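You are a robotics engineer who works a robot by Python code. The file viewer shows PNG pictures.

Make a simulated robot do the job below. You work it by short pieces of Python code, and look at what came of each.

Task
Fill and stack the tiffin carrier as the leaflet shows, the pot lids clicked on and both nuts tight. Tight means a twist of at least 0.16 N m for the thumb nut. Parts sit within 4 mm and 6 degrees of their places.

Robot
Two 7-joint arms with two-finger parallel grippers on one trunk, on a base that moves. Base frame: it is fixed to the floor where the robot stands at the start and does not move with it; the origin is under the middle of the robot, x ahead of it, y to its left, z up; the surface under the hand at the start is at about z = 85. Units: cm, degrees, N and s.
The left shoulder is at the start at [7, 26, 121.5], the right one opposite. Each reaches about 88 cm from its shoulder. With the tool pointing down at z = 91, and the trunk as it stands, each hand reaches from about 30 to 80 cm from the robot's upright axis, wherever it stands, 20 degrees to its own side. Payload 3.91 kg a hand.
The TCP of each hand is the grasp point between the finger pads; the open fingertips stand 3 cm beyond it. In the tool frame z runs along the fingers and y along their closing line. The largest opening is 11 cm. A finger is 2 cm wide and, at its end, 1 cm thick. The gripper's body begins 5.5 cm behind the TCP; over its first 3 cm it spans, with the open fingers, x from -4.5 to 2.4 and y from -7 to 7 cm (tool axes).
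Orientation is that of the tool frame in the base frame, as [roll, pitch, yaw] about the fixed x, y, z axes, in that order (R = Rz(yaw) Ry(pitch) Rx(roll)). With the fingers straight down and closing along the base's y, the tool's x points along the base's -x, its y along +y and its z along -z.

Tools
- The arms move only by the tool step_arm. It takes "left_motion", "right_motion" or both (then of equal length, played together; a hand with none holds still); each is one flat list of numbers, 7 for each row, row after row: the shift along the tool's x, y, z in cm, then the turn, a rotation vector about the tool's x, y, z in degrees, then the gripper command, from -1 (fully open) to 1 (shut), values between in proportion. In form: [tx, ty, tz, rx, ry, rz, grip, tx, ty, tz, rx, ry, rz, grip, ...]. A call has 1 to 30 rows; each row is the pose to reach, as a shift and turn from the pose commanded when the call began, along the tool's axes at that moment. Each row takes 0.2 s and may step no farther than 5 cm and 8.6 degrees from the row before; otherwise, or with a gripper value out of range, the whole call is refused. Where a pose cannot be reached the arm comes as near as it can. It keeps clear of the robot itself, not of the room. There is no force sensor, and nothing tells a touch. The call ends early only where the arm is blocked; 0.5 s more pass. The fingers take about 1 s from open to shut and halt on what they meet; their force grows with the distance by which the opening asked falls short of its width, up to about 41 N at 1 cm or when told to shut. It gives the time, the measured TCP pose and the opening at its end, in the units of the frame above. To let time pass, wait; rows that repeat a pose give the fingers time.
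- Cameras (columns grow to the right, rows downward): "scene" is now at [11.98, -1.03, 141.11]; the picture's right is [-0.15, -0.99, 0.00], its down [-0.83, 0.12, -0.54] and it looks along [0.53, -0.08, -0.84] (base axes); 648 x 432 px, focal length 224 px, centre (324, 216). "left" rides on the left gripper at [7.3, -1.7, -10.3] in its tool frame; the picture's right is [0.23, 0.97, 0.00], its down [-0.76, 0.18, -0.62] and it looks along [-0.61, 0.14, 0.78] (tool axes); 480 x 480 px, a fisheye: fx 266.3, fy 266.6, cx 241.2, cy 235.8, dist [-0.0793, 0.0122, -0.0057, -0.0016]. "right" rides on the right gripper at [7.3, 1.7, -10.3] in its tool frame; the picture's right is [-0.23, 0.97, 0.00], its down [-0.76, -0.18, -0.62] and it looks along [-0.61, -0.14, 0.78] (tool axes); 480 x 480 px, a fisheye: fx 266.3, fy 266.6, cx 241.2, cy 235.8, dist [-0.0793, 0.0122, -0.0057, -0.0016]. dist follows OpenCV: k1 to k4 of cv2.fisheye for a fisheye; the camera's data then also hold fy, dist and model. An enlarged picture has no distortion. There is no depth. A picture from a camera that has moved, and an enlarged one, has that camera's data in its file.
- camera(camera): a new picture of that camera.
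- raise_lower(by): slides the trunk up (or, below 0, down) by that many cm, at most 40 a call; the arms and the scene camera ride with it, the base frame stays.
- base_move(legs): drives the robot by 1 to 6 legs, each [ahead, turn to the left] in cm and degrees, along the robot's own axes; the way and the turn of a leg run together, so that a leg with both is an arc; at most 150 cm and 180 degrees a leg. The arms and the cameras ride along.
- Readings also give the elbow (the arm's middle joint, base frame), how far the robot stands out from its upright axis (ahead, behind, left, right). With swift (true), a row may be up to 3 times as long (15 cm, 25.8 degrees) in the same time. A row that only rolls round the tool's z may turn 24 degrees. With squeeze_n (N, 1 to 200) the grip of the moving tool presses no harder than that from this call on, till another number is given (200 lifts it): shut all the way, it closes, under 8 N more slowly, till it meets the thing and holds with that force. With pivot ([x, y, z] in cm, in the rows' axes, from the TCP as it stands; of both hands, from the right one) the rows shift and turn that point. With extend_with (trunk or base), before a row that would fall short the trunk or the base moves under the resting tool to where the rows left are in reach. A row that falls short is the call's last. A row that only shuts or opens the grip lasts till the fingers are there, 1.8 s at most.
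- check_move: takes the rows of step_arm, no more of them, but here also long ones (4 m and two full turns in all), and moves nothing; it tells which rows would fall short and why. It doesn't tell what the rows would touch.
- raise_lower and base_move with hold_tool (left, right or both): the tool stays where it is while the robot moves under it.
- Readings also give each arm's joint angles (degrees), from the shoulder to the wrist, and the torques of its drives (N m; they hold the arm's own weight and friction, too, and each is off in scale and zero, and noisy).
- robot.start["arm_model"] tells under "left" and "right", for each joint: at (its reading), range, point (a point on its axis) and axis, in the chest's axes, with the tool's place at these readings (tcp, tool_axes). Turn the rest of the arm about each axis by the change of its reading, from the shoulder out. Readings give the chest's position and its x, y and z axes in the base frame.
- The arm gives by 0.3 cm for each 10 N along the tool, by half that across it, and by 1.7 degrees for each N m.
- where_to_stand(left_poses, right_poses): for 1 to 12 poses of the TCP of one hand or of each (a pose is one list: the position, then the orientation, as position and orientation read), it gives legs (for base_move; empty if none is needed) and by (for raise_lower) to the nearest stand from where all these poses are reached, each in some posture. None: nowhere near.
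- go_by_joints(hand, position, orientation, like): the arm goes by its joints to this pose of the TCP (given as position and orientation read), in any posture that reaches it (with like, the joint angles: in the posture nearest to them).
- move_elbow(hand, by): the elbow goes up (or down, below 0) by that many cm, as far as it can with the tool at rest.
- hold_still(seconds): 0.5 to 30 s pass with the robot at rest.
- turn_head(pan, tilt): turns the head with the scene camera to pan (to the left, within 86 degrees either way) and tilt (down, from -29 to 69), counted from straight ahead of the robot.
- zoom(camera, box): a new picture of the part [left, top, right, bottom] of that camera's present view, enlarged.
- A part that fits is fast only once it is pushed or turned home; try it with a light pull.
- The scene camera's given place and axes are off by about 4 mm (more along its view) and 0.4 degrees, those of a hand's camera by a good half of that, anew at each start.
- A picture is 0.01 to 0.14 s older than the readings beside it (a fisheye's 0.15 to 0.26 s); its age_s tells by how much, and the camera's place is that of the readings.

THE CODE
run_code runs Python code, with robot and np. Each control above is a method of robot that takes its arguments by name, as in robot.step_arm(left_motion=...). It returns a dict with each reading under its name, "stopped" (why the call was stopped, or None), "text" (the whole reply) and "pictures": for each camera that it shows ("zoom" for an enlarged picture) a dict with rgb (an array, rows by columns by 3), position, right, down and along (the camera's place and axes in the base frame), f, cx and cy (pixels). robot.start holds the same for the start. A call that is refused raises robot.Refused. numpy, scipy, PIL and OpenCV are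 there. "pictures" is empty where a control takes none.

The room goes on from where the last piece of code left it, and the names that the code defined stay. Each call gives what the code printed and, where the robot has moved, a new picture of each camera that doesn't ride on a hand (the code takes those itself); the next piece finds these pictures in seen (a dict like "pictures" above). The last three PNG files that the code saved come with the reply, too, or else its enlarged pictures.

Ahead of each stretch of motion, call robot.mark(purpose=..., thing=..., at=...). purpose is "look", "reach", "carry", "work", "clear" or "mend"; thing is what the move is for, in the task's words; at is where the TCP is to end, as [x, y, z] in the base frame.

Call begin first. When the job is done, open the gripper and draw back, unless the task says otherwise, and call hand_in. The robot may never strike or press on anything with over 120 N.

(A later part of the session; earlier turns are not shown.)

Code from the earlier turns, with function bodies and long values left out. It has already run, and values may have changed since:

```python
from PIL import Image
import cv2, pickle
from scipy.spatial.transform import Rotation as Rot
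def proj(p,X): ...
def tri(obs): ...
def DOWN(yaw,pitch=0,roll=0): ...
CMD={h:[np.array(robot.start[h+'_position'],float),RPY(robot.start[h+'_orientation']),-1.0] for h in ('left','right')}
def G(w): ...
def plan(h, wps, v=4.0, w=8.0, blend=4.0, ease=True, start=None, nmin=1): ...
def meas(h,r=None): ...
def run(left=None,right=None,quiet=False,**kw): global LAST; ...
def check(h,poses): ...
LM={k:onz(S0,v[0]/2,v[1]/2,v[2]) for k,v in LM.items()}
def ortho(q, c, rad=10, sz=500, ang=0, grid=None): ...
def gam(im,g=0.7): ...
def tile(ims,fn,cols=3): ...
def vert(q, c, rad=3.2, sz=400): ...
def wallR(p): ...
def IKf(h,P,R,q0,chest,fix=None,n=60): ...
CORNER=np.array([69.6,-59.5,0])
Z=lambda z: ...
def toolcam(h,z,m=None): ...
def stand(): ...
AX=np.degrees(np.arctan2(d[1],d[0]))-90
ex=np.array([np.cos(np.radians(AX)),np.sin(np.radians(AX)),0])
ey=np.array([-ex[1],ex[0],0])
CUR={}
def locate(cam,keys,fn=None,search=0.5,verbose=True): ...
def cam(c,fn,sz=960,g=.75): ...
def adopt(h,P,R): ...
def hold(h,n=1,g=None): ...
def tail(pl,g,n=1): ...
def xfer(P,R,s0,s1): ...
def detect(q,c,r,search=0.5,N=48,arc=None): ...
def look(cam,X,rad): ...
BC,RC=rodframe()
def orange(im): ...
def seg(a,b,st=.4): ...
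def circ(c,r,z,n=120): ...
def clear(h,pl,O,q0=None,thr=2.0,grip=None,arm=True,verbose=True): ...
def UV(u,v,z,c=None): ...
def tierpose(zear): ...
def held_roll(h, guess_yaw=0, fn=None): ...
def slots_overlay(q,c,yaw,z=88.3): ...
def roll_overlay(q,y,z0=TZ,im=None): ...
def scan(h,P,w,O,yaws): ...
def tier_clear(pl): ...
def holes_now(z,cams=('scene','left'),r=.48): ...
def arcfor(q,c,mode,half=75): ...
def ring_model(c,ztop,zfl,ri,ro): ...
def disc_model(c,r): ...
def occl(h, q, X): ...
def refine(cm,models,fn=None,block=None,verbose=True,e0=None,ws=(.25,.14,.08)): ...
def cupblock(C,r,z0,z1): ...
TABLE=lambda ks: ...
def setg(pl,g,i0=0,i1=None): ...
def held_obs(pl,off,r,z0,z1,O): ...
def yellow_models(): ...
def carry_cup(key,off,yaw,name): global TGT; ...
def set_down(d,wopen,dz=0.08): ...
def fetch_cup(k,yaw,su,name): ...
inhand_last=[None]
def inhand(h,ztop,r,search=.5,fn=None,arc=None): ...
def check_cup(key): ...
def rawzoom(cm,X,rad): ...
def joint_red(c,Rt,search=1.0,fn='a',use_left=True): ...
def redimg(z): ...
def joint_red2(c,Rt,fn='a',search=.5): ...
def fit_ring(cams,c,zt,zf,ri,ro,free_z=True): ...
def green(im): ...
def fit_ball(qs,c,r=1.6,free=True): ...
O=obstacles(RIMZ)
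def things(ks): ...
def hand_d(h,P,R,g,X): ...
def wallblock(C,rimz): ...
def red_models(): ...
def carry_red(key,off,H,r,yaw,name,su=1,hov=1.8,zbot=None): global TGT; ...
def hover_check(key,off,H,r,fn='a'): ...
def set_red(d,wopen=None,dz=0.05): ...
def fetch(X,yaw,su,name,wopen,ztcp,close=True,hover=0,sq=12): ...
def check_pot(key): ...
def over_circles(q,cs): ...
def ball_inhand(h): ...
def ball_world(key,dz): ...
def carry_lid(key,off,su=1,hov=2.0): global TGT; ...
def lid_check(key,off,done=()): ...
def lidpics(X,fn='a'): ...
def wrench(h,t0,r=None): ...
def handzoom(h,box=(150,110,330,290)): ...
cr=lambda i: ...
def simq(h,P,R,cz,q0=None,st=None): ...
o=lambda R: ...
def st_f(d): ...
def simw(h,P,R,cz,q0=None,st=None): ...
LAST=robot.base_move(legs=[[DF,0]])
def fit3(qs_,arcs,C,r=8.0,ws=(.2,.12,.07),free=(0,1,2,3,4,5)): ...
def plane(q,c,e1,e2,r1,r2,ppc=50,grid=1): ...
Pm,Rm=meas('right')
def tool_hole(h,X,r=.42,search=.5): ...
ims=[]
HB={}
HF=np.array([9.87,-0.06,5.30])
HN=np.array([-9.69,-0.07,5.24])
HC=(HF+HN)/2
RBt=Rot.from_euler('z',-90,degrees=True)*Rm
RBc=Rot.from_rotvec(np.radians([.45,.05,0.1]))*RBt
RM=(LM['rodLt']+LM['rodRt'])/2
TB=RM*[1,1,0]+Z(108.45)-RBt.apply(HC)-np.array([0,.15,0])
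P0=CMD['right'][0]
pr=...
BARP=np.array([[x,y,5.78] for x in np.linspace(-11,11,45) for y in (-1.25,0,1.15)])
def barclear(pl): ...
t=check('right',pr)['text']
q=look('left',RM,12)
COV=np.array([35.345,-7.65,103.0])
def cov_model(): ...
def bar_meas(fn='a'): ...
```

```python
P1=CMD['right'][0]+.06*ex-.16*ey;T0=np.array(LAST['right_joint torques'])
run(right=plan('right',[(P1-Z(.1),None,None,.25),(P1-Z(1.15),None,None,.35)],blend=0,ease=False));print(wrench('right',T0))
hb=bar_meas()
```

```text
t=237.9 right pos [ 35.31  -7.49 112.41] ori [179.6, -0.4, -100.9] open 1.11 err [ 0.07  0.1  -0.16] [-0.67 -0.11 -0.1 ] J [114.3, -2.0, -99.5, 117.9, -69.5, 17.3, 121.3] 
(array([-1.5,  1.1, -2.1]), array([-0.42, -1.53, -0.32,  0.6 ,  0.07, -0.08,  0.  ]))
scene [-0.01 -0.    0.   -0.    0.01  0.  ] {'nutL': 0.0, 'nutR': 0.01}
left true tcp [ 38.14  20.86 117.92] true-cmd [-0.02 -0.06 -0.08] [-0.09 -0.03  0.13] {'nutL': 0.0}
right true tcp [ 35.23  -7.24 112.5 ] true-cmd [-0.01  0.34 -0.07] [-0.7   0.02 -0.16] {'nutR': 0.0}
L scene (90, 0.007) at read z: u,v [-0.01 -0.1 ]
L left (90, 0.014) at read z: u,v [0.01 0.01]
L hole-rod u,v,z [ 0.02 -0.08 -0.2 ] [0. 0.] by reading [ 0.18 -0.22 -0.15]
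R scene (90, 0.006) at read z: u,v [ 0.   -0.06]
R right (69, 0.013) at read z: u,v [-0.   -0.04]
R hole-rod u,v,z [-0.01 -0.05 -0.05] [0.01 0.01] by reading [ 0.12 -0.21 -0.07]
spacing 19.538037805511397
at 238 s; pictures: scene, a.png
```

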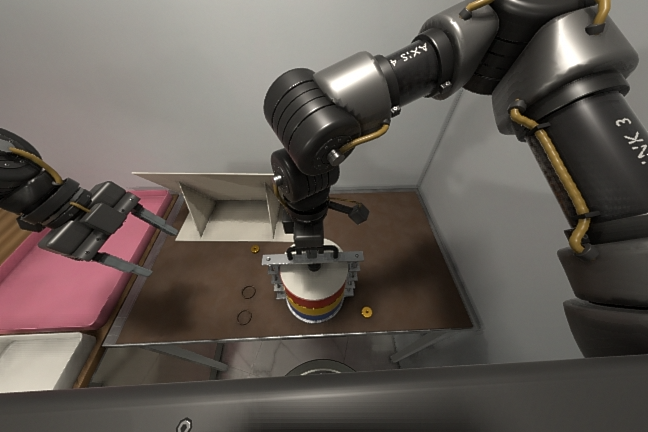

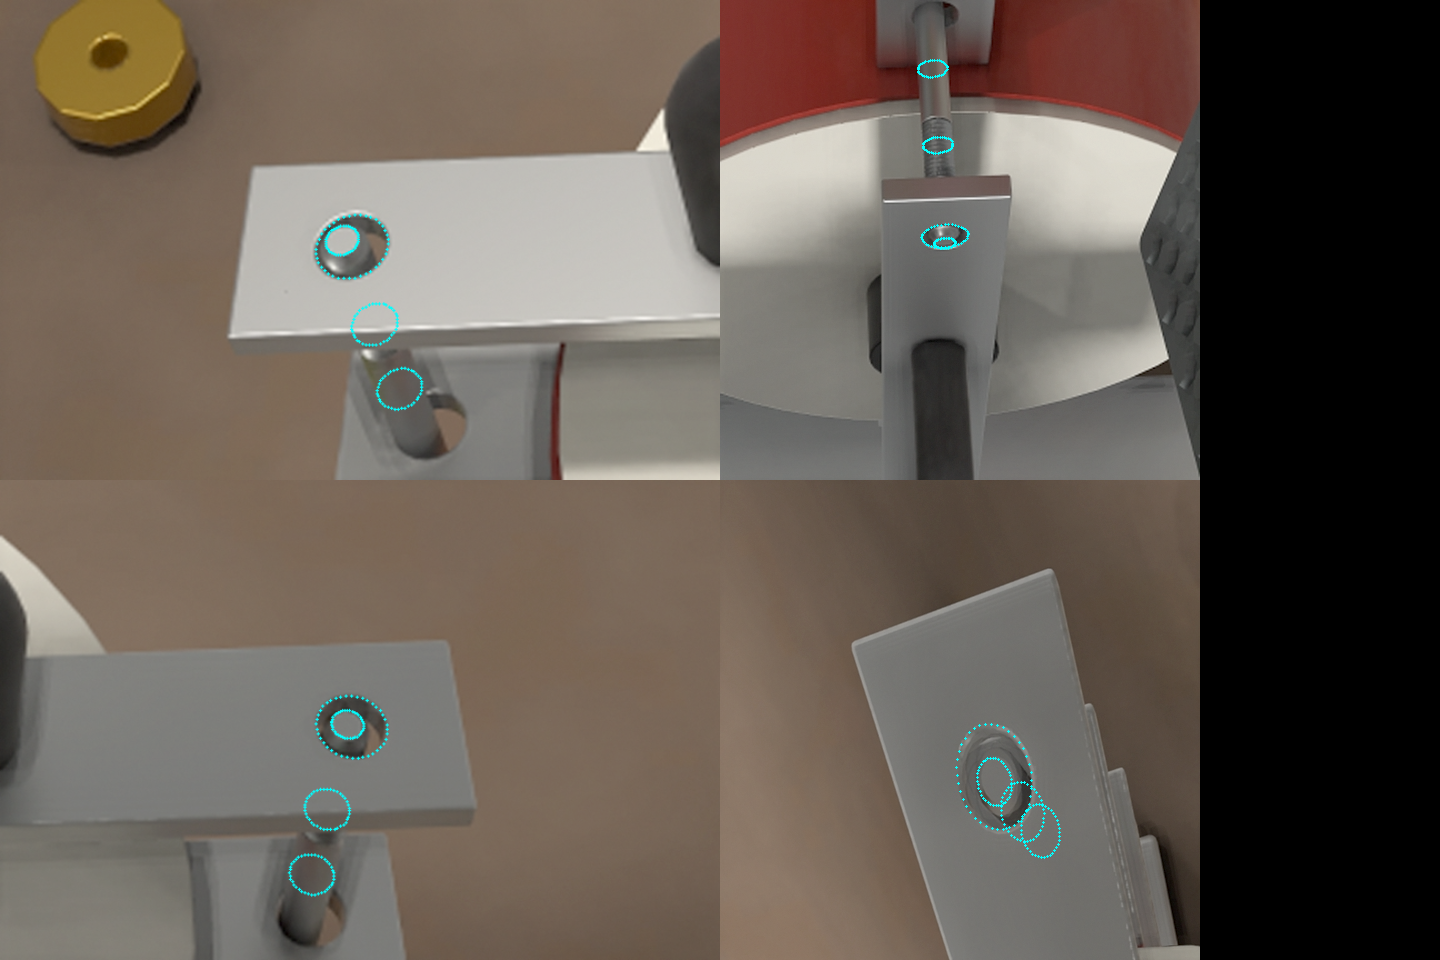

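```python
P1=CMD['right'][0]+.05*ey;R1=Rot.from_rotvec(np.radians(.35)*ex)*CMD['right'][1]
run(right=tail(tail(plan('right',[(P1-Z(1.88),R1,None,.45)],blend=0,ease=False),1.0),G(3.4)))
hb=bar_meas()
BT=(hb['L'][2]+hb['R'][2])/2;print('bar top',BT)
O['bar']=(np.array([RM*[1,1,0]+u*ex+v*ey+Z(105.05) for v in np.linspace(-10.9,10.9,45) for u in (-1,0,1)]),.25)
O['handle']=(np.vstack([seg(RM*[1,1,0]+Z(109.3)-4.3*ey,RM*[1,1,0]+Z(109.3)+4.3*ey)]+[seg(RM*[1,1,0]+s*5*ey+Z(105.3),RM*[1,1,0]+s*5*ey+Z(108.9)) for s in (1,-1)]),.6)
def scan2(h,P,w,yaws,dzs=(0,2,4,6,9,12,15,18,21)):
    return [(int(round(y)),clear(h,[[P+Z(dz),DOWN(y),G(w)] for dz in dzs],O,arm=False,verbose=False,thr=4)) for y in yaws]
print(scan2('right',LM['nutR']*[1,1,0]+Z(89.35),4.0,range(-190,160,10),dzs=(0,1,2)))
print(scan2('left',LM['nutL']*[1,1,0]+Z(89.35),4.0,range(-190,160,20),dzs=(0,3,6,10)))
```

```text
t=239.7 right pos [ 35.1   -7.28 110.61] ori [179.5, 0.2, -100.9] open 3.39 err [-0.15  0.26 -0.08] [-0.4  -0.06 -0.1 ] J [112.0, -2.3, -100.8, 118.2, -69.0, 14.3, 121.4] 
scene [-0.01 -0.    0.   -0.    0.01  0.  ] {'nutL': 0.01, 'nutR': 0.01}
left true tcp [ 38.12  20.85 117.93] true-cmd [-0.04 -0.07 -0.07] [-0.1  -0.04  0.13] {'nutL': 0.0}
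right true tcp [ 35.21  -7.26 110.62] true-cmd [-0.04  0.28 -0.07] [-0.6  -0.05 -0.13] {'nutR': 0.0}
L scene (77, 0.008) at read z: u,v [-0.09  0.  ]
L left (83, 0.009) at read z: u,v [-0.02  0.31]
L hole-rod u,v,z [-0.    0.04 -2.01] [0. 0.] by reading [-0.08  0.   -1.85]
R scene (84, 0.02) at read z: u,v [0.01 0.05]
R right (70, 0.023) at read z: u,v [ 0.22 -0.2 ]
R hole-rod u,v,z [ 0.29 -0.17 -2.5 ] [0.12 0.12] by reading [-0.14  0.01 -1.97]
spacing 19.792187511648716
bar top 104.99199645033403
[(-190, 0.1), (-180, 0.2), (-170, 0.5), (-160, 0.6), (-150, 0.5), (-140, 0.3), (-130, 0.0), (-120, 0.6), (-110, 1.3), (-100, 0.5), (-90, -0.2), (-80, 0.1), (-70, 0.2), (-60, 0.1), (-50, -0.1), (-40, 0.4), (-30, 0.9), (-20, 1.2), (-10, 1.1), (0, 1.4), (10, 0.4), (20, -0.6), (30, -1.4), (40, -1.2), (50, -1.3), (60, -1.3), (70, -1.2), (80, -1.3), (90, -1.1), (100, -0.2), (110, 0.2), (120, 0.1), (130, -0.1), (140, 0.4), (150, 0.9)]
[(-190, 2.2), (-170, 1.3), (-150, 0.6), (-130, 0.3), (-110, 0.3), (-90, 0.3), (-70, -0.2), (-50, -0.3), (-30, -0.4), (-10, -0.3), (10, -0.2), (30, 0.6), (50, 0.3), (70, 0.3), (90, 0.3), (110, 0.4), (130, 0.8), (150, 1.6)]
at 240 s; pictures: scene, a.png
```

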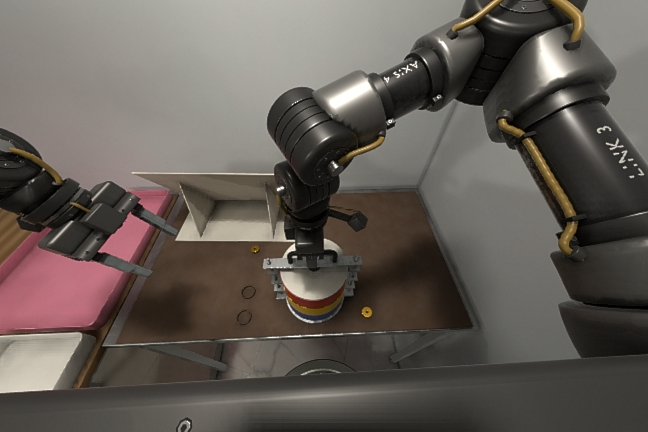

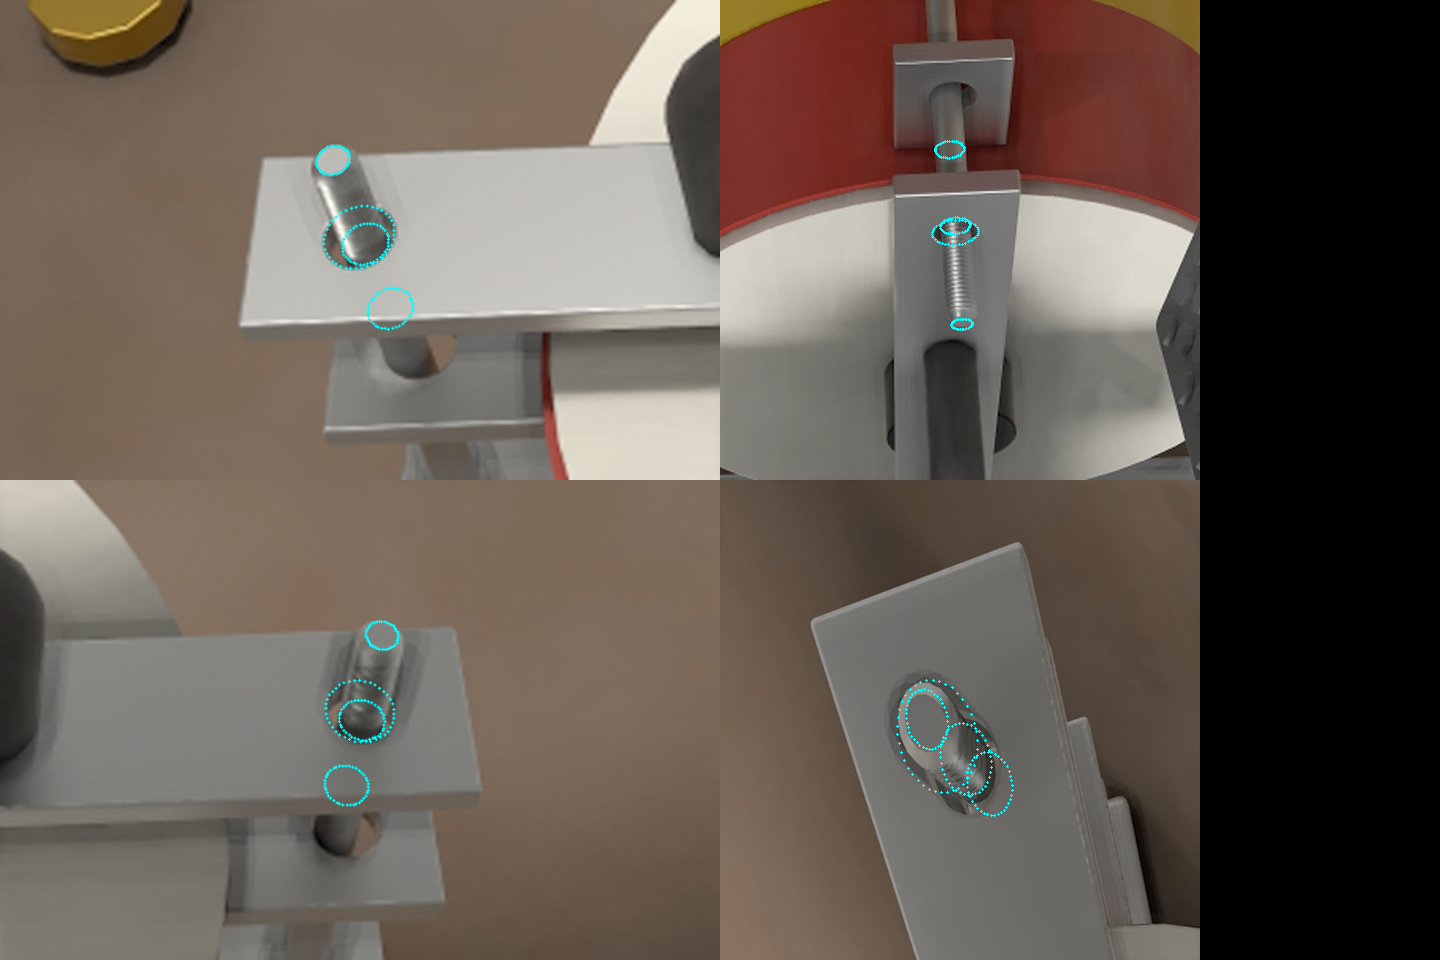

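```python
BT=105.26
O['ears']=(np.vstack([BC*[1,1,0]+s*v*ey+u*ex+Z(z) for s in (1,-1) for v in (8.5,9.3,10.1,10.8) for u in (-1.0,0,1.0) for z in (101.7,96.5,91.3,86.6)]),.25)
NR=LM['nutR']*[1,1,0]+Z(89.35);NL=LM['nutL']*[1,1,0]+Z(89.35)
q0=simw('right',NR,DOWN(-10),131)[0]
for y in (-115,-108,-25,-15,-5,3): print(y,end=' ');clear('right',[[NR,DOWN(y),G(4)]]*2,O,q0=q0,thr=3)
q0=simw('left',NL,DOWN(100),131)[0]
for y in (110,130,140,150,160): print(y,end=' ');clear('left',[[NL,DOWN(y),G(4)]]*2,O,q0=q0,thr=4)
ims=[]
for k in ('nutL','nutR'):
    q=look('scene',LM[k],2.4);ims.append(gam(ortho(q,LM[k],rad=2.2,sz=500,ang=AX,grid=.5)))
ims.append(vert(look('left',LM['nutL'],2.4),LM['nutL']-Z(.5),rad=2.2,sz=500))
tile(ims,'a',3)
```

```text
-115 right 2 rows; ikerr 0.0 wall 14.3 q [84, 10, -125, 131, -65, -27, 131] {'rodR-motor': (1.9, 1), 'rodR-j6': (2.8, 0), 'rodR-j5': (2.8, 0), 'tier-motor': (1.7, 1), 'ears-body': (1.9, 1), 'ears-motor': (1.5, 0), 'ears-wr': (2.2, 1), 'bar-wr': (2.1, 0), 'bar-j6': (2.2, 0)}
-108 right 2 rows; ikerr 0.0 wall 14.3 q [85, 10, -125, 131, -65, -27, 124] {'rodR-body': (2.4, 1), 'rodR-motor': (2.5, 0), 'rodR-j6': (2.8, 0), 'rodR-j5': (2.8, 0), 'tier-motor': (1.3, 0), 'ears-body': (1.3, 0), 'ears-motor': (2.0, 1), 'ears-wr': (2.2, 1), 'bar-wr': (2.1, 0), 'bar-j6': (2.2, 0)}
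-25 right 2 rows; ikerr 0.0 wall 14.5 q [85, 9, -126, 131, -64, -27, 41] {'rodR-body': (2.5, 1), 'rodR-j6': (2.8, 0), 'rodR-j5': (2.8, 0), 'tier-body': (1.4, 1), 'ears-body': (1.4, 0), 'ears-wr': (2.2, 1), 'cover-body': (2.9, 1), 'bar-wr': (2.1, 0), 'bar-j6': (2.2, 0)}
-15 right 2 rows; ikerr 0.0 wall 14.5 q [85, 9, -126, 131, -64, -27, 31] {'rodR-j6': (2.8, 0), 'rodR-j5': (2.8, 0), 'tier-body': (1.1, 0), 'ears-body': (2.3, 0), 'ears-wr': (2.2, 1), 'cover-body': (2.8, 1), 'bar-wr': (2.1, 0), 'bar-j6': (2.2, 0)}
-5 right 2 rows; ikerr 0.0 wall 14.5 q [85, 9, -126, 131, -64, -27, 21] {'rodR-j6': (2.8, 0), 'rodR-j5': (2.8, 0), 'tier-body': (1.2, 0), 'ears-cam': (2.3, 0), 'ears-brk': (2.5, 0), 'ears-wr': (2.2, 1), 'cover-body': (2.8, 0), 'bar-wr': (2.1, 0), 'bar-j6': (2.2, 0)}
3 right 2 rows; ikerr 0.0 wall 14.5 q [85, 9, -126, 131, -64, -27, 13] {'rodR-cam': (2.3, 0), 'rodR-brk': (2.7, 0), 'rodR-j6': (2.8, 0), 'rodR-j5': (2.8, 0), 'tier-body': (1.5, 0), 'ears-cam': (1.3, 0), 'ears-brk': (1.7, 0), 'ears-wr': (2.2, 1), 'cover-body': (3.0, 1), 'bar-cam': (2.3, 1), 'bar-brk': (2.9, 1), 'bar-wr': (2.1, 0), 'bar-j6': (2.2, 0)}
110 left 2 rows; ikerr 0.0 wall 82.7 q [86, 23, -115, 92, -63, -5, 98] {'leaf-tip': (0.4, 1), 'leaf-fing': (2.6, 1), 'leaf-motor': (3.1, 0), 'leaf-j6': (3.5, 0), 'leaf-j5': (1.8, 1), 'leaf-fore': (3.7, 1)}
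130 left 2 rows; ikerr 0.0 wall 83.0 q [84, 24, -112, 91, -65, -6, 117] {'leaf-tip': (0.8, 0), 'leaf-fing': (2.6, 0), 'leaf-motor': (3.8, 1), 'leaf-j6': (3.5, 0), 'leaf-j5': (1.6, 0), 'leaf-fore': (3.5, 0)}
140 left 2 rows; ikerr 0.0 wall 83.2 q [83, 24, -111, 91, -67, -7, 127] {'leaf-tip': (1.2, 1), 'leaf-fing': (2.8, 1), 'leaf-motor': (3.7, 1), 'leaf-j6': (3.5, 1), 'leaf-j5': (1.6, 1), 'leaf-fore': (3.5, 1)}
150 left 2 rows; ikerr 0.0 wall 83.3 q [82, 25, -109, 91, -68, -7, 136] {'leaf-tip': (1.6, 1), 'leaf-fing': (3.0, 1), 'leaf-motor': (3.3, 0), 'leaf-j6': (3.5, 1), 'leaf-j5': (1.5, 0), 'leaf-fore': (3.4, 1)}
160 left 2 rows; ikerr 0.0 wall 83.4 q [82, 25, -108, 90, -69, -8, 146] {'leaf-tip': (2.1, 1), 'leaf-fing': (3.3, 0), 'leaf-motor': (3.0, 0), 'leaf-j6': (3.5, 1), 'leaf-j5': (1.4, 0), 'leaf-fore': (3.3, 0)}
at 240 s; pictures: a.png
```

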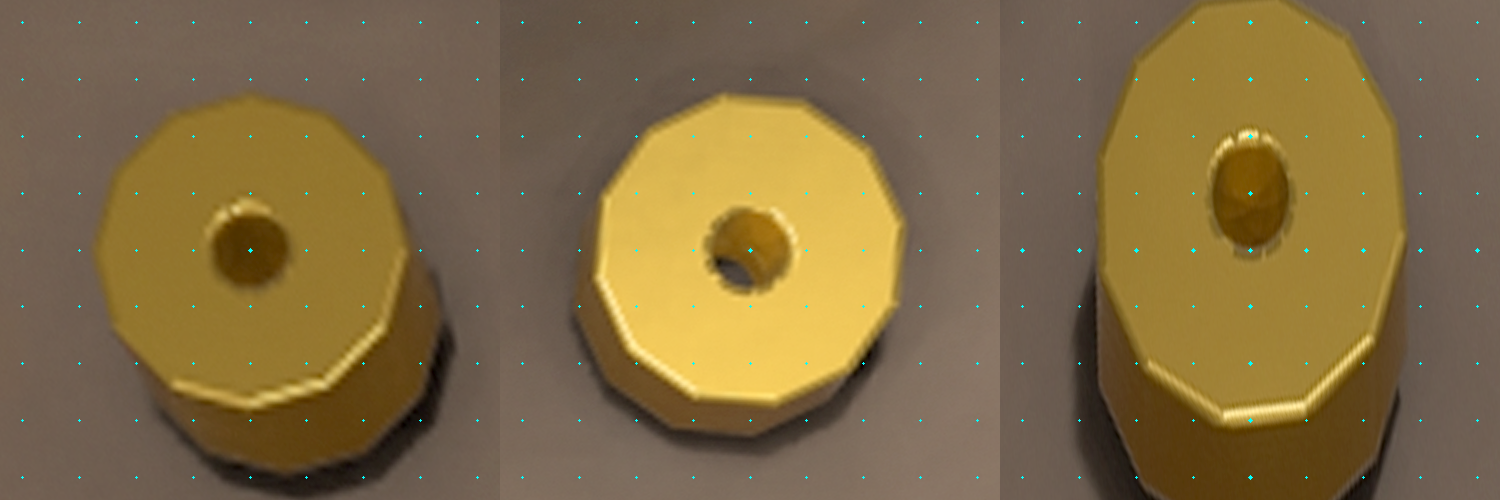

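```python
CR=Rot.from_rotvec(np.radians([.5,.05,0]))
robot.mark(purpose='reach',thing='thumb nut',at=NR.round(1).tolist())
P0=CMD['right'][0];Rn=CR*DOWN(-16.8);NR2=NR+np.array([0,-.1,0.03])
pr=plan('right',[(P0+Z(5.2),None,None,2.5),(NR-1.5*ex-3.5*ey+Z(24.5),DOWN(-60),None),(NR-1.2*ex-2.2*ey+Z(8),Rn,None),(NR2+Z(2.2),None,None,2.2),(NR2,None,None,1.2)],blend=[2,5,3,1.2])
pr=setg(pr,G(4.0),5)
clear('right',pr,O,thr=2.6);t=check('right',pr)['text'];print(t)
print([clear('right',[p],O,arm=False,verbose=False,thr=5) for p in pr])
```

```text
right 18 rows; ikerr 4.9 wall 13.6 q [93, 3, -138, 131, -48, -27, 32] {'handle-tip': (1.1, 0), 'handle-fing': (2.5, 0), 'cover-body': (1.5, 15), 'tier-body': (1.3, 17), 'ears-body': (2.1, 15), 'ears-wr': (2.2, 16), 'bar-wr': (2.2, 17), 'bar-j6': (2.3, 17)}
right hand would fall short: row 6, 7, 8, 9, 10, 11, 12, 13, 14 (row 6: joint 4 at its end (1 is at the shoulder); short by 0.8 cm and 2.0 degrees; another posture of the arm reaches the last pose; with extend_with the robot looks for a place from which the rows are in reach)
[1.1, 2.2, 2.7, 2.3, 3.7, 5, 5, 5, 5, 5, 4.2, 2.9, 3.0, 2.6, 1.8, 1.3, 1.3, 1.3]
at 240 s; pictures: scene
```

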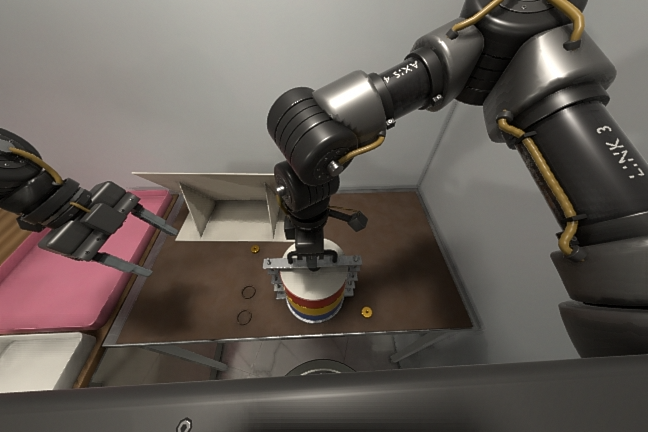

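```python
for (u1,v1,u2,v2,z2) in ((4,-4,2.5,-4,9),(3,-4,1.5,-3.5,8),(5,-5,3,-5,10),(2,-3.5,0.5,-3,8)):
    pr=plan('right',[(P0+Z(5.2),None,None,2.5),(NR+u1*ex+v1*ey+Z(23),DOWN(-60),None),(NR+u2*ex+v2*ey+Z(z2),Rn,None),(NR2+Z(2.2),None,None,2.2),(NR2,None,None,1.2)],blend=[2,5,3,1.2])
    pr=setg(pr,G(4.0),5)
    clear('right',pr,O,thr=2.0);t=check('right',pr)['text'];print(t[:140])
```

```text
right 19 rows; ikerr 0.0 wall 6.9 q [93, 3, -138, 131, -48, -27, 32] {'handle-tip': (1.1, 0), 'bar-body': (0.6, 13), 'ears-body': (0.6, 13), 'tier-body': (1.3, 18), 'cover-body': (1.5, 16)}
every row is in reach
right 18 rows; ikerr 0.6 wall 9.3 q [96, -1, -144, 131, -40, -27, 33] {'handle-tip': (1.1, 0), 'bar-body': (1.0, 12), 'ears-body': (1.1, 12), 'tier-body': (1.3, 17), 'cover-body': (1.5, 15)}
right hand would fall short: row 8, 9, 10 (row 8: joint 3, 4 at its end (1 is at the shoulder); short by 0.4 cm and 2.0 degrees; another pos
right 19 rows; ikerr 0.0 wall 4.1 q [83, 11, -123, 131, -66, -27, 32] {'handle-tip': (1.1, 0), 'bar-body': (0.8, 13), 'ears-body': (0.8, 13), 'tier-body': (1.3, 18), 'cover-body': (1.5, 16)}
every row is in reach
right 18 rows; ikerr 1.1 wall 10.1 q [96, -1, -143, 131, -41, -27, 33] {'handle-tip': (1.1, 0), 'bar-body': (1.4, 11), 'ears-body': (1.8, 12), 'tier-body': (1.3, 17), 'cover-body': (1.5, 15)}
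right hand would fall short: row 7, 8, 9, 10, 11, 12 (row 7: joint 4 at its end (1 is at the shoulder); short by 0.5 cm and 1.0 degrees; ano
at 240 s; pictures: scene
```

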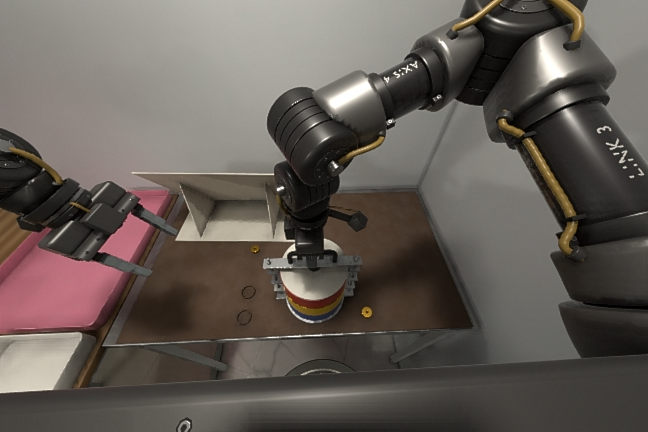

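```python
_stand=stand;s0=_stand();fw=np.array([np.cos(np.radians(s0[2])),np.sin(np.radians(s0[2])),0])
for back in (6,8):
    A0=NR+Z(24.5)-.5*ex-2*ey
    p1=plan('right',[(P0+Z(5.2),None,None,2.5),(A0+back*fw,DOWN(-55),None)],blend=2.5);p1=setg(p1,G(4),5)
    print('back',back);q=clear('right',p1,O,thr=2.5);print(check('right',p1)['text'][:100])
    stand=lambda:(s0[0]-back*fw[0],s0[1]-back*fw[1],s0[2])
    try:
        p2=plan('right',[(NR-1.2*ex-2*ey+Z(14),Rn,None),(NR-1.0*ex-1.5*ey+Z(6),Rn,None),(NR2+Z(2.2),None,None,2.2),(NR2,None,None,1.2)],blend=[3,2,1.2],start=[A0,DOWN(-55),G(4)])
        q=clear('right',p2,O,q0=q,thr=2.3)
        p3=plan('right',[(NR2+Z(2.2),None,None,2.2),(NR-1.0*ex-1.5*ey+Z(6),Rn,None),(NR-1.2*ex-2*ey+Z(19),Rn,None),(LM['rodRt']+Z(7.5)-2*ex-1*ey,DOWN(79),None),(LM['rodRt']+Z(4.5),None,None)],blend=[1.2,2,3,2],start=[NR2,Rn,G(2.7)])
        q=clear('right',p3,O,q0=q,thr=2.3)
    finally: stand=_stand
```

```text
back 6
right 9 rows; ikerr 0.0 wall 5.9 q [117, 23, -101, 140, -71, 16, 71] {'handle-tip': (1.1, 0), 'handle-fing': (2.4, 0)}
every row is in reach
right 12 rows; ikerr 0.0 wall 6.1 q [82, 17, -116, 121, -68, -20, 18] {'tier-body': (1.3, 11), 'cover-body': (1.6, 9), 'ears-body': (2.1, 9), 'ears-wr': (2.2, 10), 'bar-wr': (2.2, 11), 'bar-j6': (2.0, 11)}
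right 19 rows; ikerr 0.0 wall 7.1 q [111, 14, -102, 119, -74, 14, -75] {'tier-body': (1.3, 0), 'ears-body': (2.1, 0), 'ears-wr': (2.2, 0), 'cover-body': (1.9, 0), 'bar-wr': (2.2, 0), 'rodR-tip': (1.7, 18)}
back 8
right 9 rows; ikerr 0.0 wall 5.6 q [117, 24, -103, 136, -71, 16, 66] {'handle-tip': (1.1, 0), 'handle-fing': (2.4, 0)}
every row is in reach
right 12 rows; ikerr 0.0 wall 5.7 q [84, 17, -118, 117, -65, -18, 14] {'tier-body': (1.3, 11), 'cover-body': (1.6, 9), 'ears-body': (2.1, 9), 'ears-wr': (2.2, 10), 'bar-wr': (2.2, 11), 'bar-j6': (2.0, 11)}
right 19 rows; ikerr 0.0 wall 6.7 q [113, 14, -106, 115, -71, 16, -79] {'tier-body': (1.3, 0), 'ears-body': (2.1, 0), 'ears-wr': (2.2, 0), 'cover-body': (1.9, 0), 'bar-wr': (2.2, 0), 'rodR-tip': (1.7, 18)}
at 240 s; pictures: scene
```

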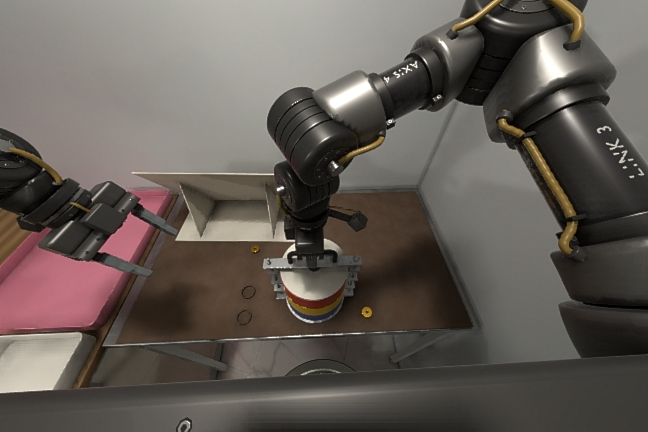

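```python
print('elbow now',LAST['right_elbow'],wallR(LAST['right_elbow']),'wall v',(CORNER-BC)@ey)
def fam(h,P,R,st,cz=131,q0=None,idx=2,vals=range(-147,-80,8)):
    x,y,hd=st;Rz=Rot.from_euler('z',hd,degrees=True);o=np.array([x,y,0]);q=np.array(q0 if q0 is not None else simw(h,P,R,cz,st=st)[0],float);out=[]
    for v in vals:
        qq=q.copy();qq[idx]=v
        for i in range(3): qq,e,el=IKf(h,Rz.inv().apply(P-o),Rz.inv()*R,qq,np.array([0,0,cz]),fix=idx)
        if e<.1: print('   ',qq.round(0).astype(int).tolist(),'wall',round(float(wallR(Rz.apply(el)+o)),1),'z',el[2].round(0))
stb=(s0[0]-6*fw[0],s0[1]-6*fw[1],s0[2])
print('A0 back');fam('right',A0,DOWN(-40),stb)
print('mid back');fam('right',NR+Z(12)-1*ex-2*ey,Rn,stb)
print('pick back');fam('right',NR,Rn,stb)
print('rod back');fam('right',LM['rodRt']+Z(2),DOWN(0),stb)
for nm,st in (('here',s0),('back',stb)):
    for P in (NR,NR+Z(12)-1*ex-2*ey,NR+Z(24),LM['rodRt']+Z(2)): print('left',nm,simw('left',P,DOWN(-17),131,q0=[104,-6,-107,100,-68,10,10],st=st))
```

```text
elbow now [36.36, -30.23, 144.5] 22.496657522001087 wall v -44.72209902166683
A0 back
    [146, 3, -147, 139, -21, 12, 52] wall 17.5 z 161.0
    [142, 9, -139, 139, -31, 13, 53] wall 14.1 z 159.0
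    [137, 14, -131, 139, -40, 13, 54] wall 11.4 z 157.0
    [132, 17, -123, 139, -49, 14, 54] wall 9.2 z 154.0
    [127, 20, -115, 139, -57, 14, 55] wall 7.5 z 152.0
    [121, 22, -107, 140, -65, 15, 56] wall 6.4 z 149.0
    [115, 24, -99, 140, -73, 16, 56] wall 5.7 z 146.0
    [110, 24, -91, 140, -80, 17, 57] wall 5.4 z 143.0
mid back
    [121, 2, -147, 136, -29, -9, 28] wall 18.4 z 149.0
    [117, 8, -139, 136, -39, -8, 29] wall 15.1 z 146.0
    [112, 12, -131, 137, -49, -8, 29] wall 12.3 z 143.0
    [107, 16, -123, 137, -58, -8, 30] wall 10.1 z 140.0
    [102, 19, -115, 137, -67, -7, 30] wall 8.5 z 137.0
    [96, 21, -107, 137, -75, -7, 31] wall 7.3 z 134.0
    [91, 22, -99, 137, -83, -6, 31] wall 6.7 z 131.0
pick back
    [100, 1, -147, 122, -34, -17, 23] wall 19.3 z 135.0
    [96, 6, -139, 122, -43, -17, 21] wall 16.1 z 133.0
    [91, 11, -131, 121, -52, -18, 20] wall 13.4 z 130.0
    [87, 14, -123, 121, -61, -20, 19] wall 11.2 z 127.0
    [81, 17, -115, 121, -69, -21, 18] wall 9.6 z 124.0
    [76, 19, -107, 120, -77, -22, 17] wall 8.5 z 121.0
rod back
    [135, -5, -147, 121, -20, 16, 12] wall 23.3 z 156.0
    [131, 0, -139, 121, -31, 16, 10] wall 20.1 z 154.0
    [126, 5, -131, 121, -42, 15, 8] wall 17.3 z 152.0
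    [121, 8, -123, 120, -51, 14, 7] wall 15.1 z 149.0
    [116, 11, -115, 120, -61, 13, 6] wall 13.5 z 146.0
    [110, 13, -107, 119, -70, 11, 5] wall 12.3 z 143.0
    [104, 14, -99, 119, -79, 10, 4] wall 11.6 z 140.0
left here ([68, -6, -101, 101, -68, -23, 4], 6.71, 'wall', 63.2)
left here ([95, -21, -101, 102, -70, 1, 27], 2.83, 'wall', 53.6)
left here ([114, -22, -92, 103, -74, 19, 31], 0.01, 'wall', 53.0)
left here ([109, -15, -100, 102, -72, 15, 21], 0.02, 'wall', 57.6)
left back ([78, -23, -109, 78, -74, -8, 5], 0.0, 'wall', 52.7)
left back ([87, -6, -96, 104, -68, -5, 12], 7.46, 'wall', 63.1)
left back ([114, -20, -96, 94, -74, 21, 19], 0.0, 'wall', 54.2)
left back ([109, -14, -104, 91, -71, 18, 9], 0.01, 'wall', 58.1)
at 240 s; pictures: none, as the robot has not moved
```

```python
robot.mark(purpose='clear',thing='handle bar',at=(P0+Z(5.2)).round(1).tolist())
run(right=plan('right',[(P0+Z(5.2),None,None,2.5)]))
robot.mark(purpose='reach',thing='thumb nut',at=NR.round(1).tolist())
LAST=robot.move_elbow(hand='right',by=5);print(LAST['stopped'],LAST['right_joint angles'],LAST['right_elbow'],wallR(LAST['right_elbow']),meas('right')[0]-CMD['right'][0])
def drive(d):
    global LAST
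    s0=stand();LAST=robot.base_move(legs=[[d,0]]);print(LAST['stopped'],LAST['robot x, y, heading'],LAST['chest position']);s1=stand()
    for h in ('left','right'):
        P,R=xfer(CMD[h][0],CMD[h][1],s0,s1);adopt(h,P,R);Pm,Rm=meas(h);print(h,P,Pm-P,(Rm*R.inv()).as_rotvec(degrees=True))
    for k in CUR: CUR[k]=None
drive(-9)
locate('scene',['rodLt','rodRt','nutL','nutR'])
pr=plan('right',[(UV(-9,-9,113),DOWN(-55),None),(NR-2.3*ex-.6*ey+Z(14),Rn,None),(NR-1.6*ex-.8*ey+Z(6),Rn,None),(NR2+Z(2.2),None,None,2.2),(NR2,None,None,1.2)],blend=[4,3,2,1.2]);pr=setg(pr,G(4),2)
clear('right',pr,O,thr=2.3);print(check('right',pr))
```

```text
t=240.9 right pos [ 35.25  -7.23 115.75] ori [179.5, 0.2, -100.9] open 3.39 err [-0.    0.31 -0.14] [-0.4  -0.06 -0.1 ] J [117.4, -0.8, -96.1, 117.4, -70.9, 21.5, 120.8] 
None [126.7, -2.6, -107.5, 118.4, -55.3, 23.9, 123.0] [32.42, -29.3, 152.9] 22.669109828132434 [-0.03  0.48 -0.16]
None [-9.91, 0.16, -10.4] [-9.48, 0.21, 130.87]
left [ 29.77  22.49 118.  ] [-0.05  0.11 -0.16] [-0.    0.1   0.05]
right [ 26.84  -5.97 115.89] [ 0.01  0.29 -0.22] [-0.56  0.18 -0.06]
scene [-0.01 -0.01  0.   -0.01  0.    0.  ] {'rodLt': 0.01, 'rodRt': 0.01, 'nutL': 0.01, 'nutR': 0.01}
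right 17 rows; ikerr 0.0 wall 12.1 q [93, 11, -133, 117, -50, -15, 16] {'tier-body': (1.3, 16), 'cover-body': (1.5, 14), 'ears-body': (2.1, 15), 'bar-wr': (2.2, 16), 'ears-wr': (2.2, 15), 'bar-j6': (2.0, 16)}
{'stopped': None, 'text': 'every row is in reach', 'every row is in reach': '', 'pictures': {}}
at 244 s; pictures: scene, 1779_zoom.png, 1780_zoom.png, 1781_zoom.png
```

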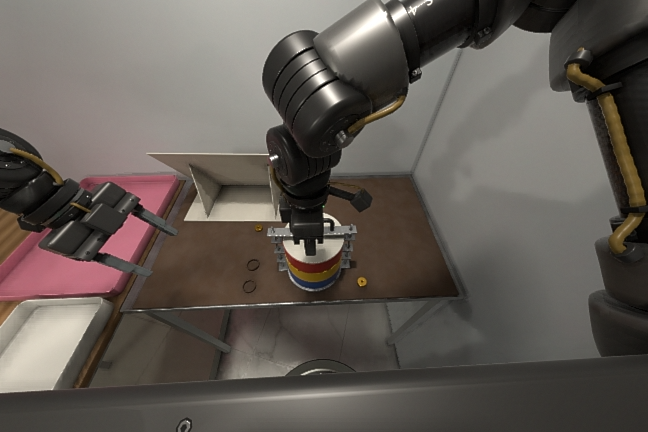

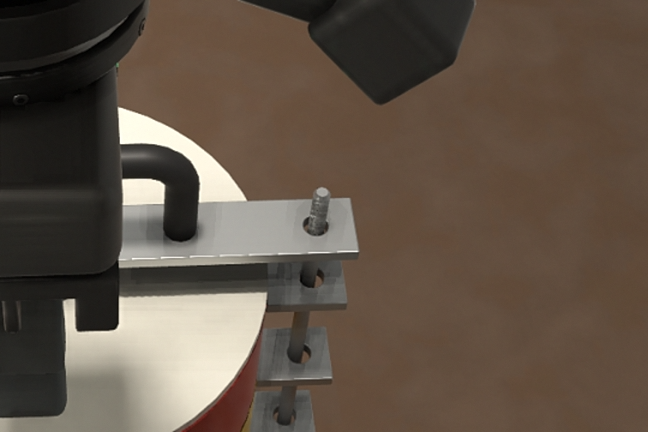

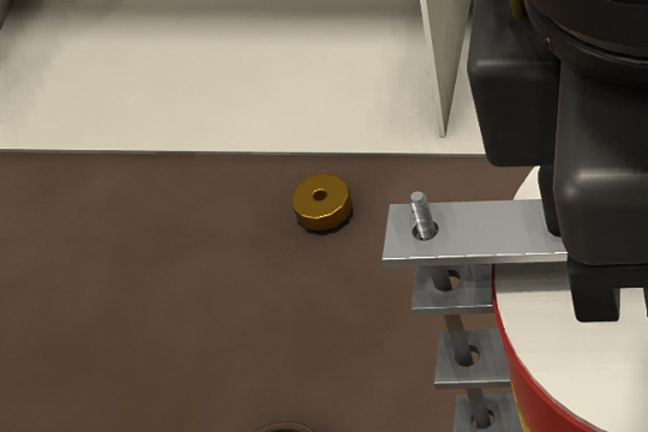

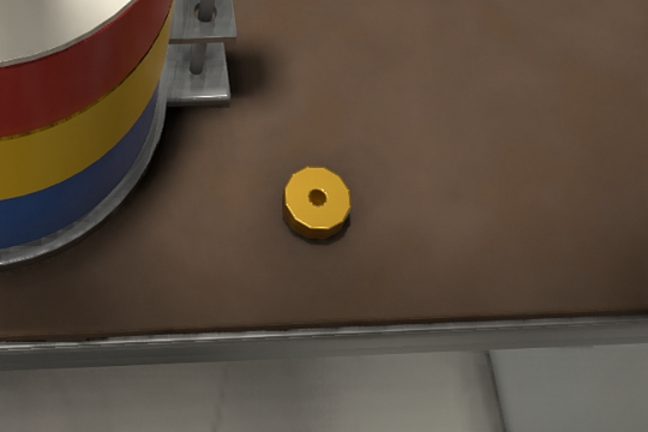

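```python
pr=plan('right',[(UV(-9,-9,113),DOWN(-55),None),(NR-2.3*ex-.6*ey+Z(14),Rn,None),(NR-1.6*ex-.8*ey+Z(6),Rn,None),(NR2+Z(2.0),None,None,2.0)],blend=[4,3,2]);pr=setg(pr,G(4),2)
run(right=pr);print('wall',wallR(LAST['right_elbow']))
for k in CUR: CUR[k]=None
Pm,Rm=meas('right');X=Rm.inv().apply(LM['nutR']-Pm);x,info,im=tool_hole('right',X,.34,.4);print(X,x,info)
q=look('scene',NR+Z(6),12);cam('right','b');tile([im,gam(q['rgb'])],'a',2)
```

```text
t=247.4 right pos [ 26.02 -20.07  91.32] ori [179.8, -0.3, -17.1] open 3.99 err [-0.26  0.06 -0.06] [-0.78 -0.28 -0.3 ] J [91.7, 13.4, -125.0, 118.9, -58.4, -14.6, 17.6] 
wall 11.835967163841328
[ 0.22 -0.13  3.79] [ 0.26 -0.07  3.79] (89, 0.019)
at 247 s; pictures: scene, b.png, a.png
```

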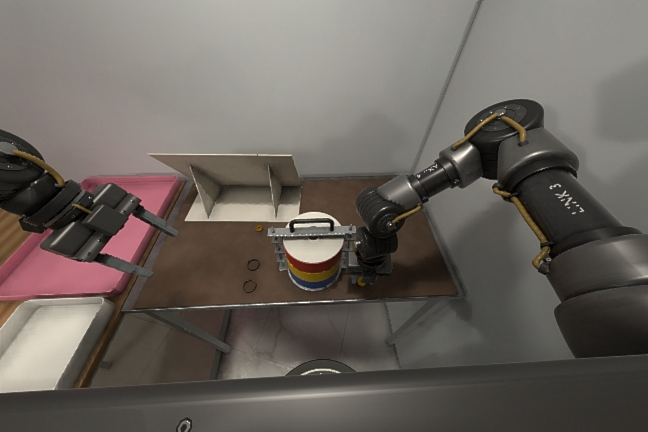

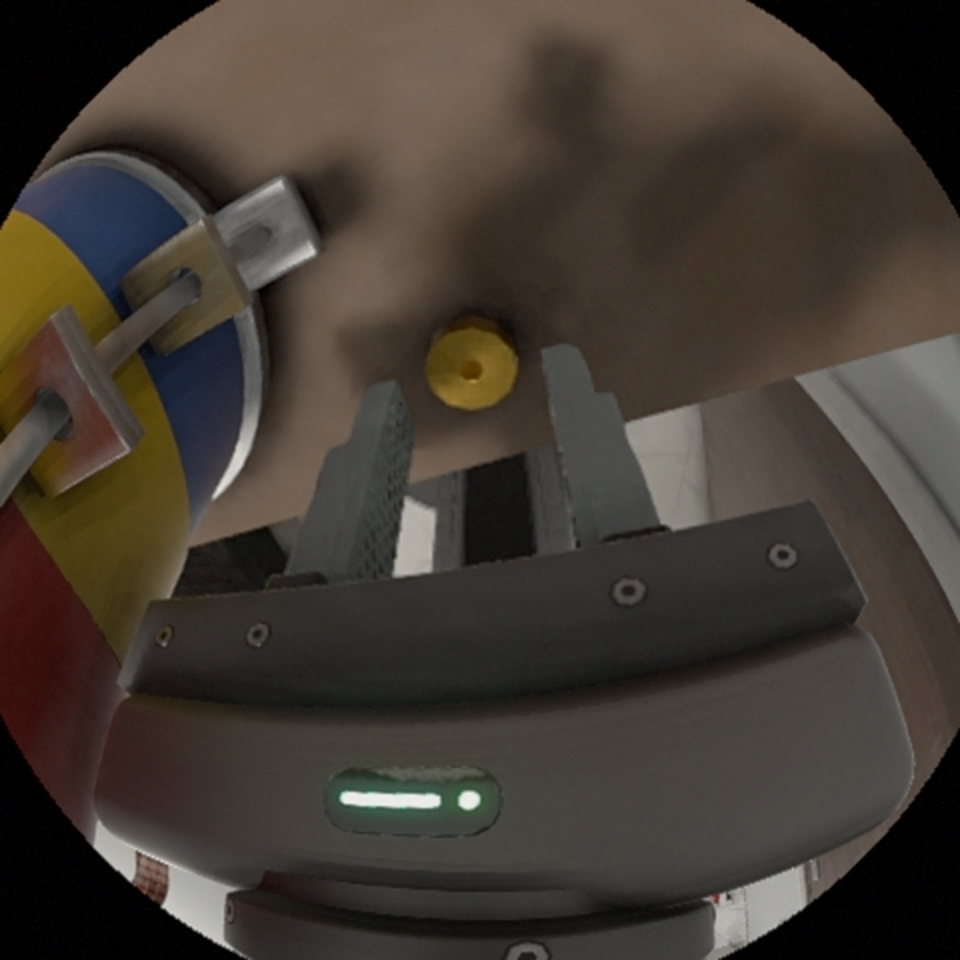

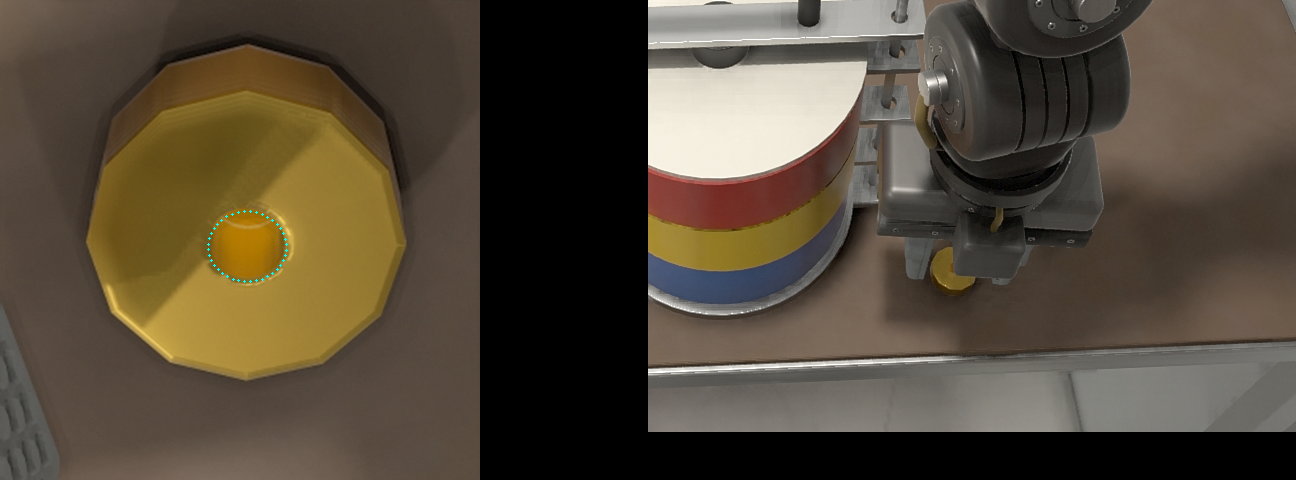

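```python
P1=CMD['right'][0]+Rm.apply([.23,-.09,0])-Z(1.97)
pr=plan('right',[(P1+Z(1.0),None,None,1.0),(P1,None,None,1.0)],blend=0,ease=False)
run(right=tail(tail(pr,G(4)),1.0),squeeze_n=15)
def nut_inhand(h,z):
    x,im=inhand(h,z,1.345,.4);return x,inhand_last[0].copy(),im
x,xf,im=nut_inhand('right',1.8)
Pm,Rm=meas('right');print(Rm.inv().apply(LM['nutR']-Pm));tile([im,gam(look('scene',LM['nutR'],3)['rgb'])],'a',2)
```

```text
t=250.6 right pos [ 26.34 -20.1   89.3 ] ori [180.0, -0.2, -16.7] open 2.66 err [-0.19  0.01 -0.11] [-0.56 -0.24  0.1 ] J [89.1, 13.4, -125.7, 116.1, -57.3, -16.0, 14.7] 
in hand [ 0.07 -0.01  1.8 ] 0.94 (88, 0.017) free z [0.15 0.02 1.66] (87, 0.01)
[-0.08 -0.05  1.77]
at 251 s; pictures: scene, a.png
```

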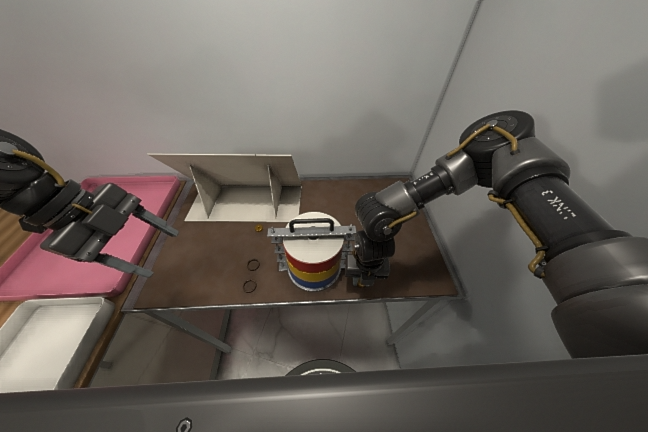

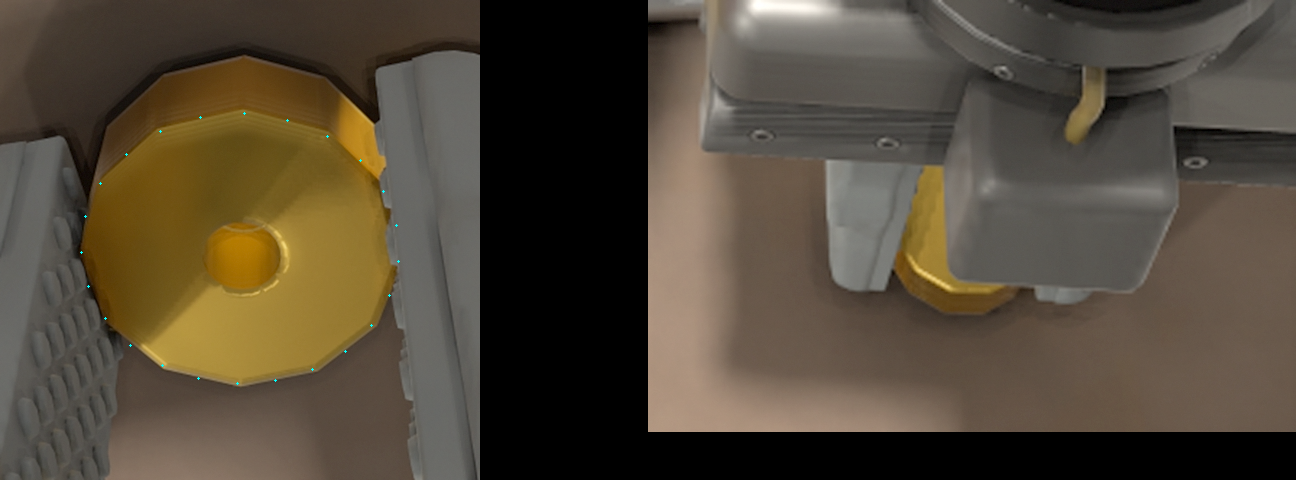

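```python
NOFF={'right':np.array([.09,0,1.76])};NH=1.52
CR=Rot.from_rotvec(np.radians([.6,.15,0]))
Y0=100;Rt=CR*DOWN(Y0);TN=LM['rodRt']+Z(.7+NH)-DOWN(Y0).apply(NOFF['right'])+np.array([.05,-.15,.1])
robot.mark(purpose='carry',thing='thumb nut',at=(TN-Z(.7)).round(1).tolist())
P0=CMD['right'][0]
pr=plan('right',[(P0+Z(2.0),None,None,1.8),(NR-1.6*ex-.8*ey+Z(6),None,None),(NR-2.3*ex-.4*ey+Z(15),None,None),(UV(-7,-12.5,113),DOWN(35),None),(TN+Z(1.8),Rt,None),(TN,None,None,1.0)],blend=[1.2,2,3,3,1.2])
clear('right',pr,O,thr=2.3,grip=G(2.7));t=check('right',pr)['text'];print(t,held_obs(pr[:-2],NOFF['right'],1.37,1.76,3.3,O))
assert 'every row' in t and clear('right',pr,O,grip=G(2.7),verbose=False)>.8
run(right=pr);print('wall',wallR(LAST['right_elbow']))
for k in CUR: CUR[k]=None
cam('right','a');X=LM['rodRt']+Z(.8);tile([gam(look(c,X,3)['rgb']) for c in ('scene','right','left')],'b',3);cam('left','c')
```

```text
right 21 rows; ikerr 0.0 wall 10.1 q [117, 12, -115, 114, -61, 17, -100] {'tier-body': (1.1, 0), 'ears-body': (1.9, 0), 'ears-wr': (2.0, 0), 'cover-body': (1.8, 1), 'bar-wr': (2.0, 0), 'rodR-tip': (1.4, 20)}
every row is in reach 2.0
t=255.2 right pos [ 32.95 -16.88 111.2 ] ori [-180.0, 0.0, 99.8] open 2.66 err [-0.5   0.35 -0.13] [-0.6  -0.15 -0.2 ] J [118.1, 11.2, -115.5, 114.5, -61.0, 17.3, -98.8] 
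wall 13.242170673262027
at 255 s; pictures: scene, a.png, b.png, c.png
```

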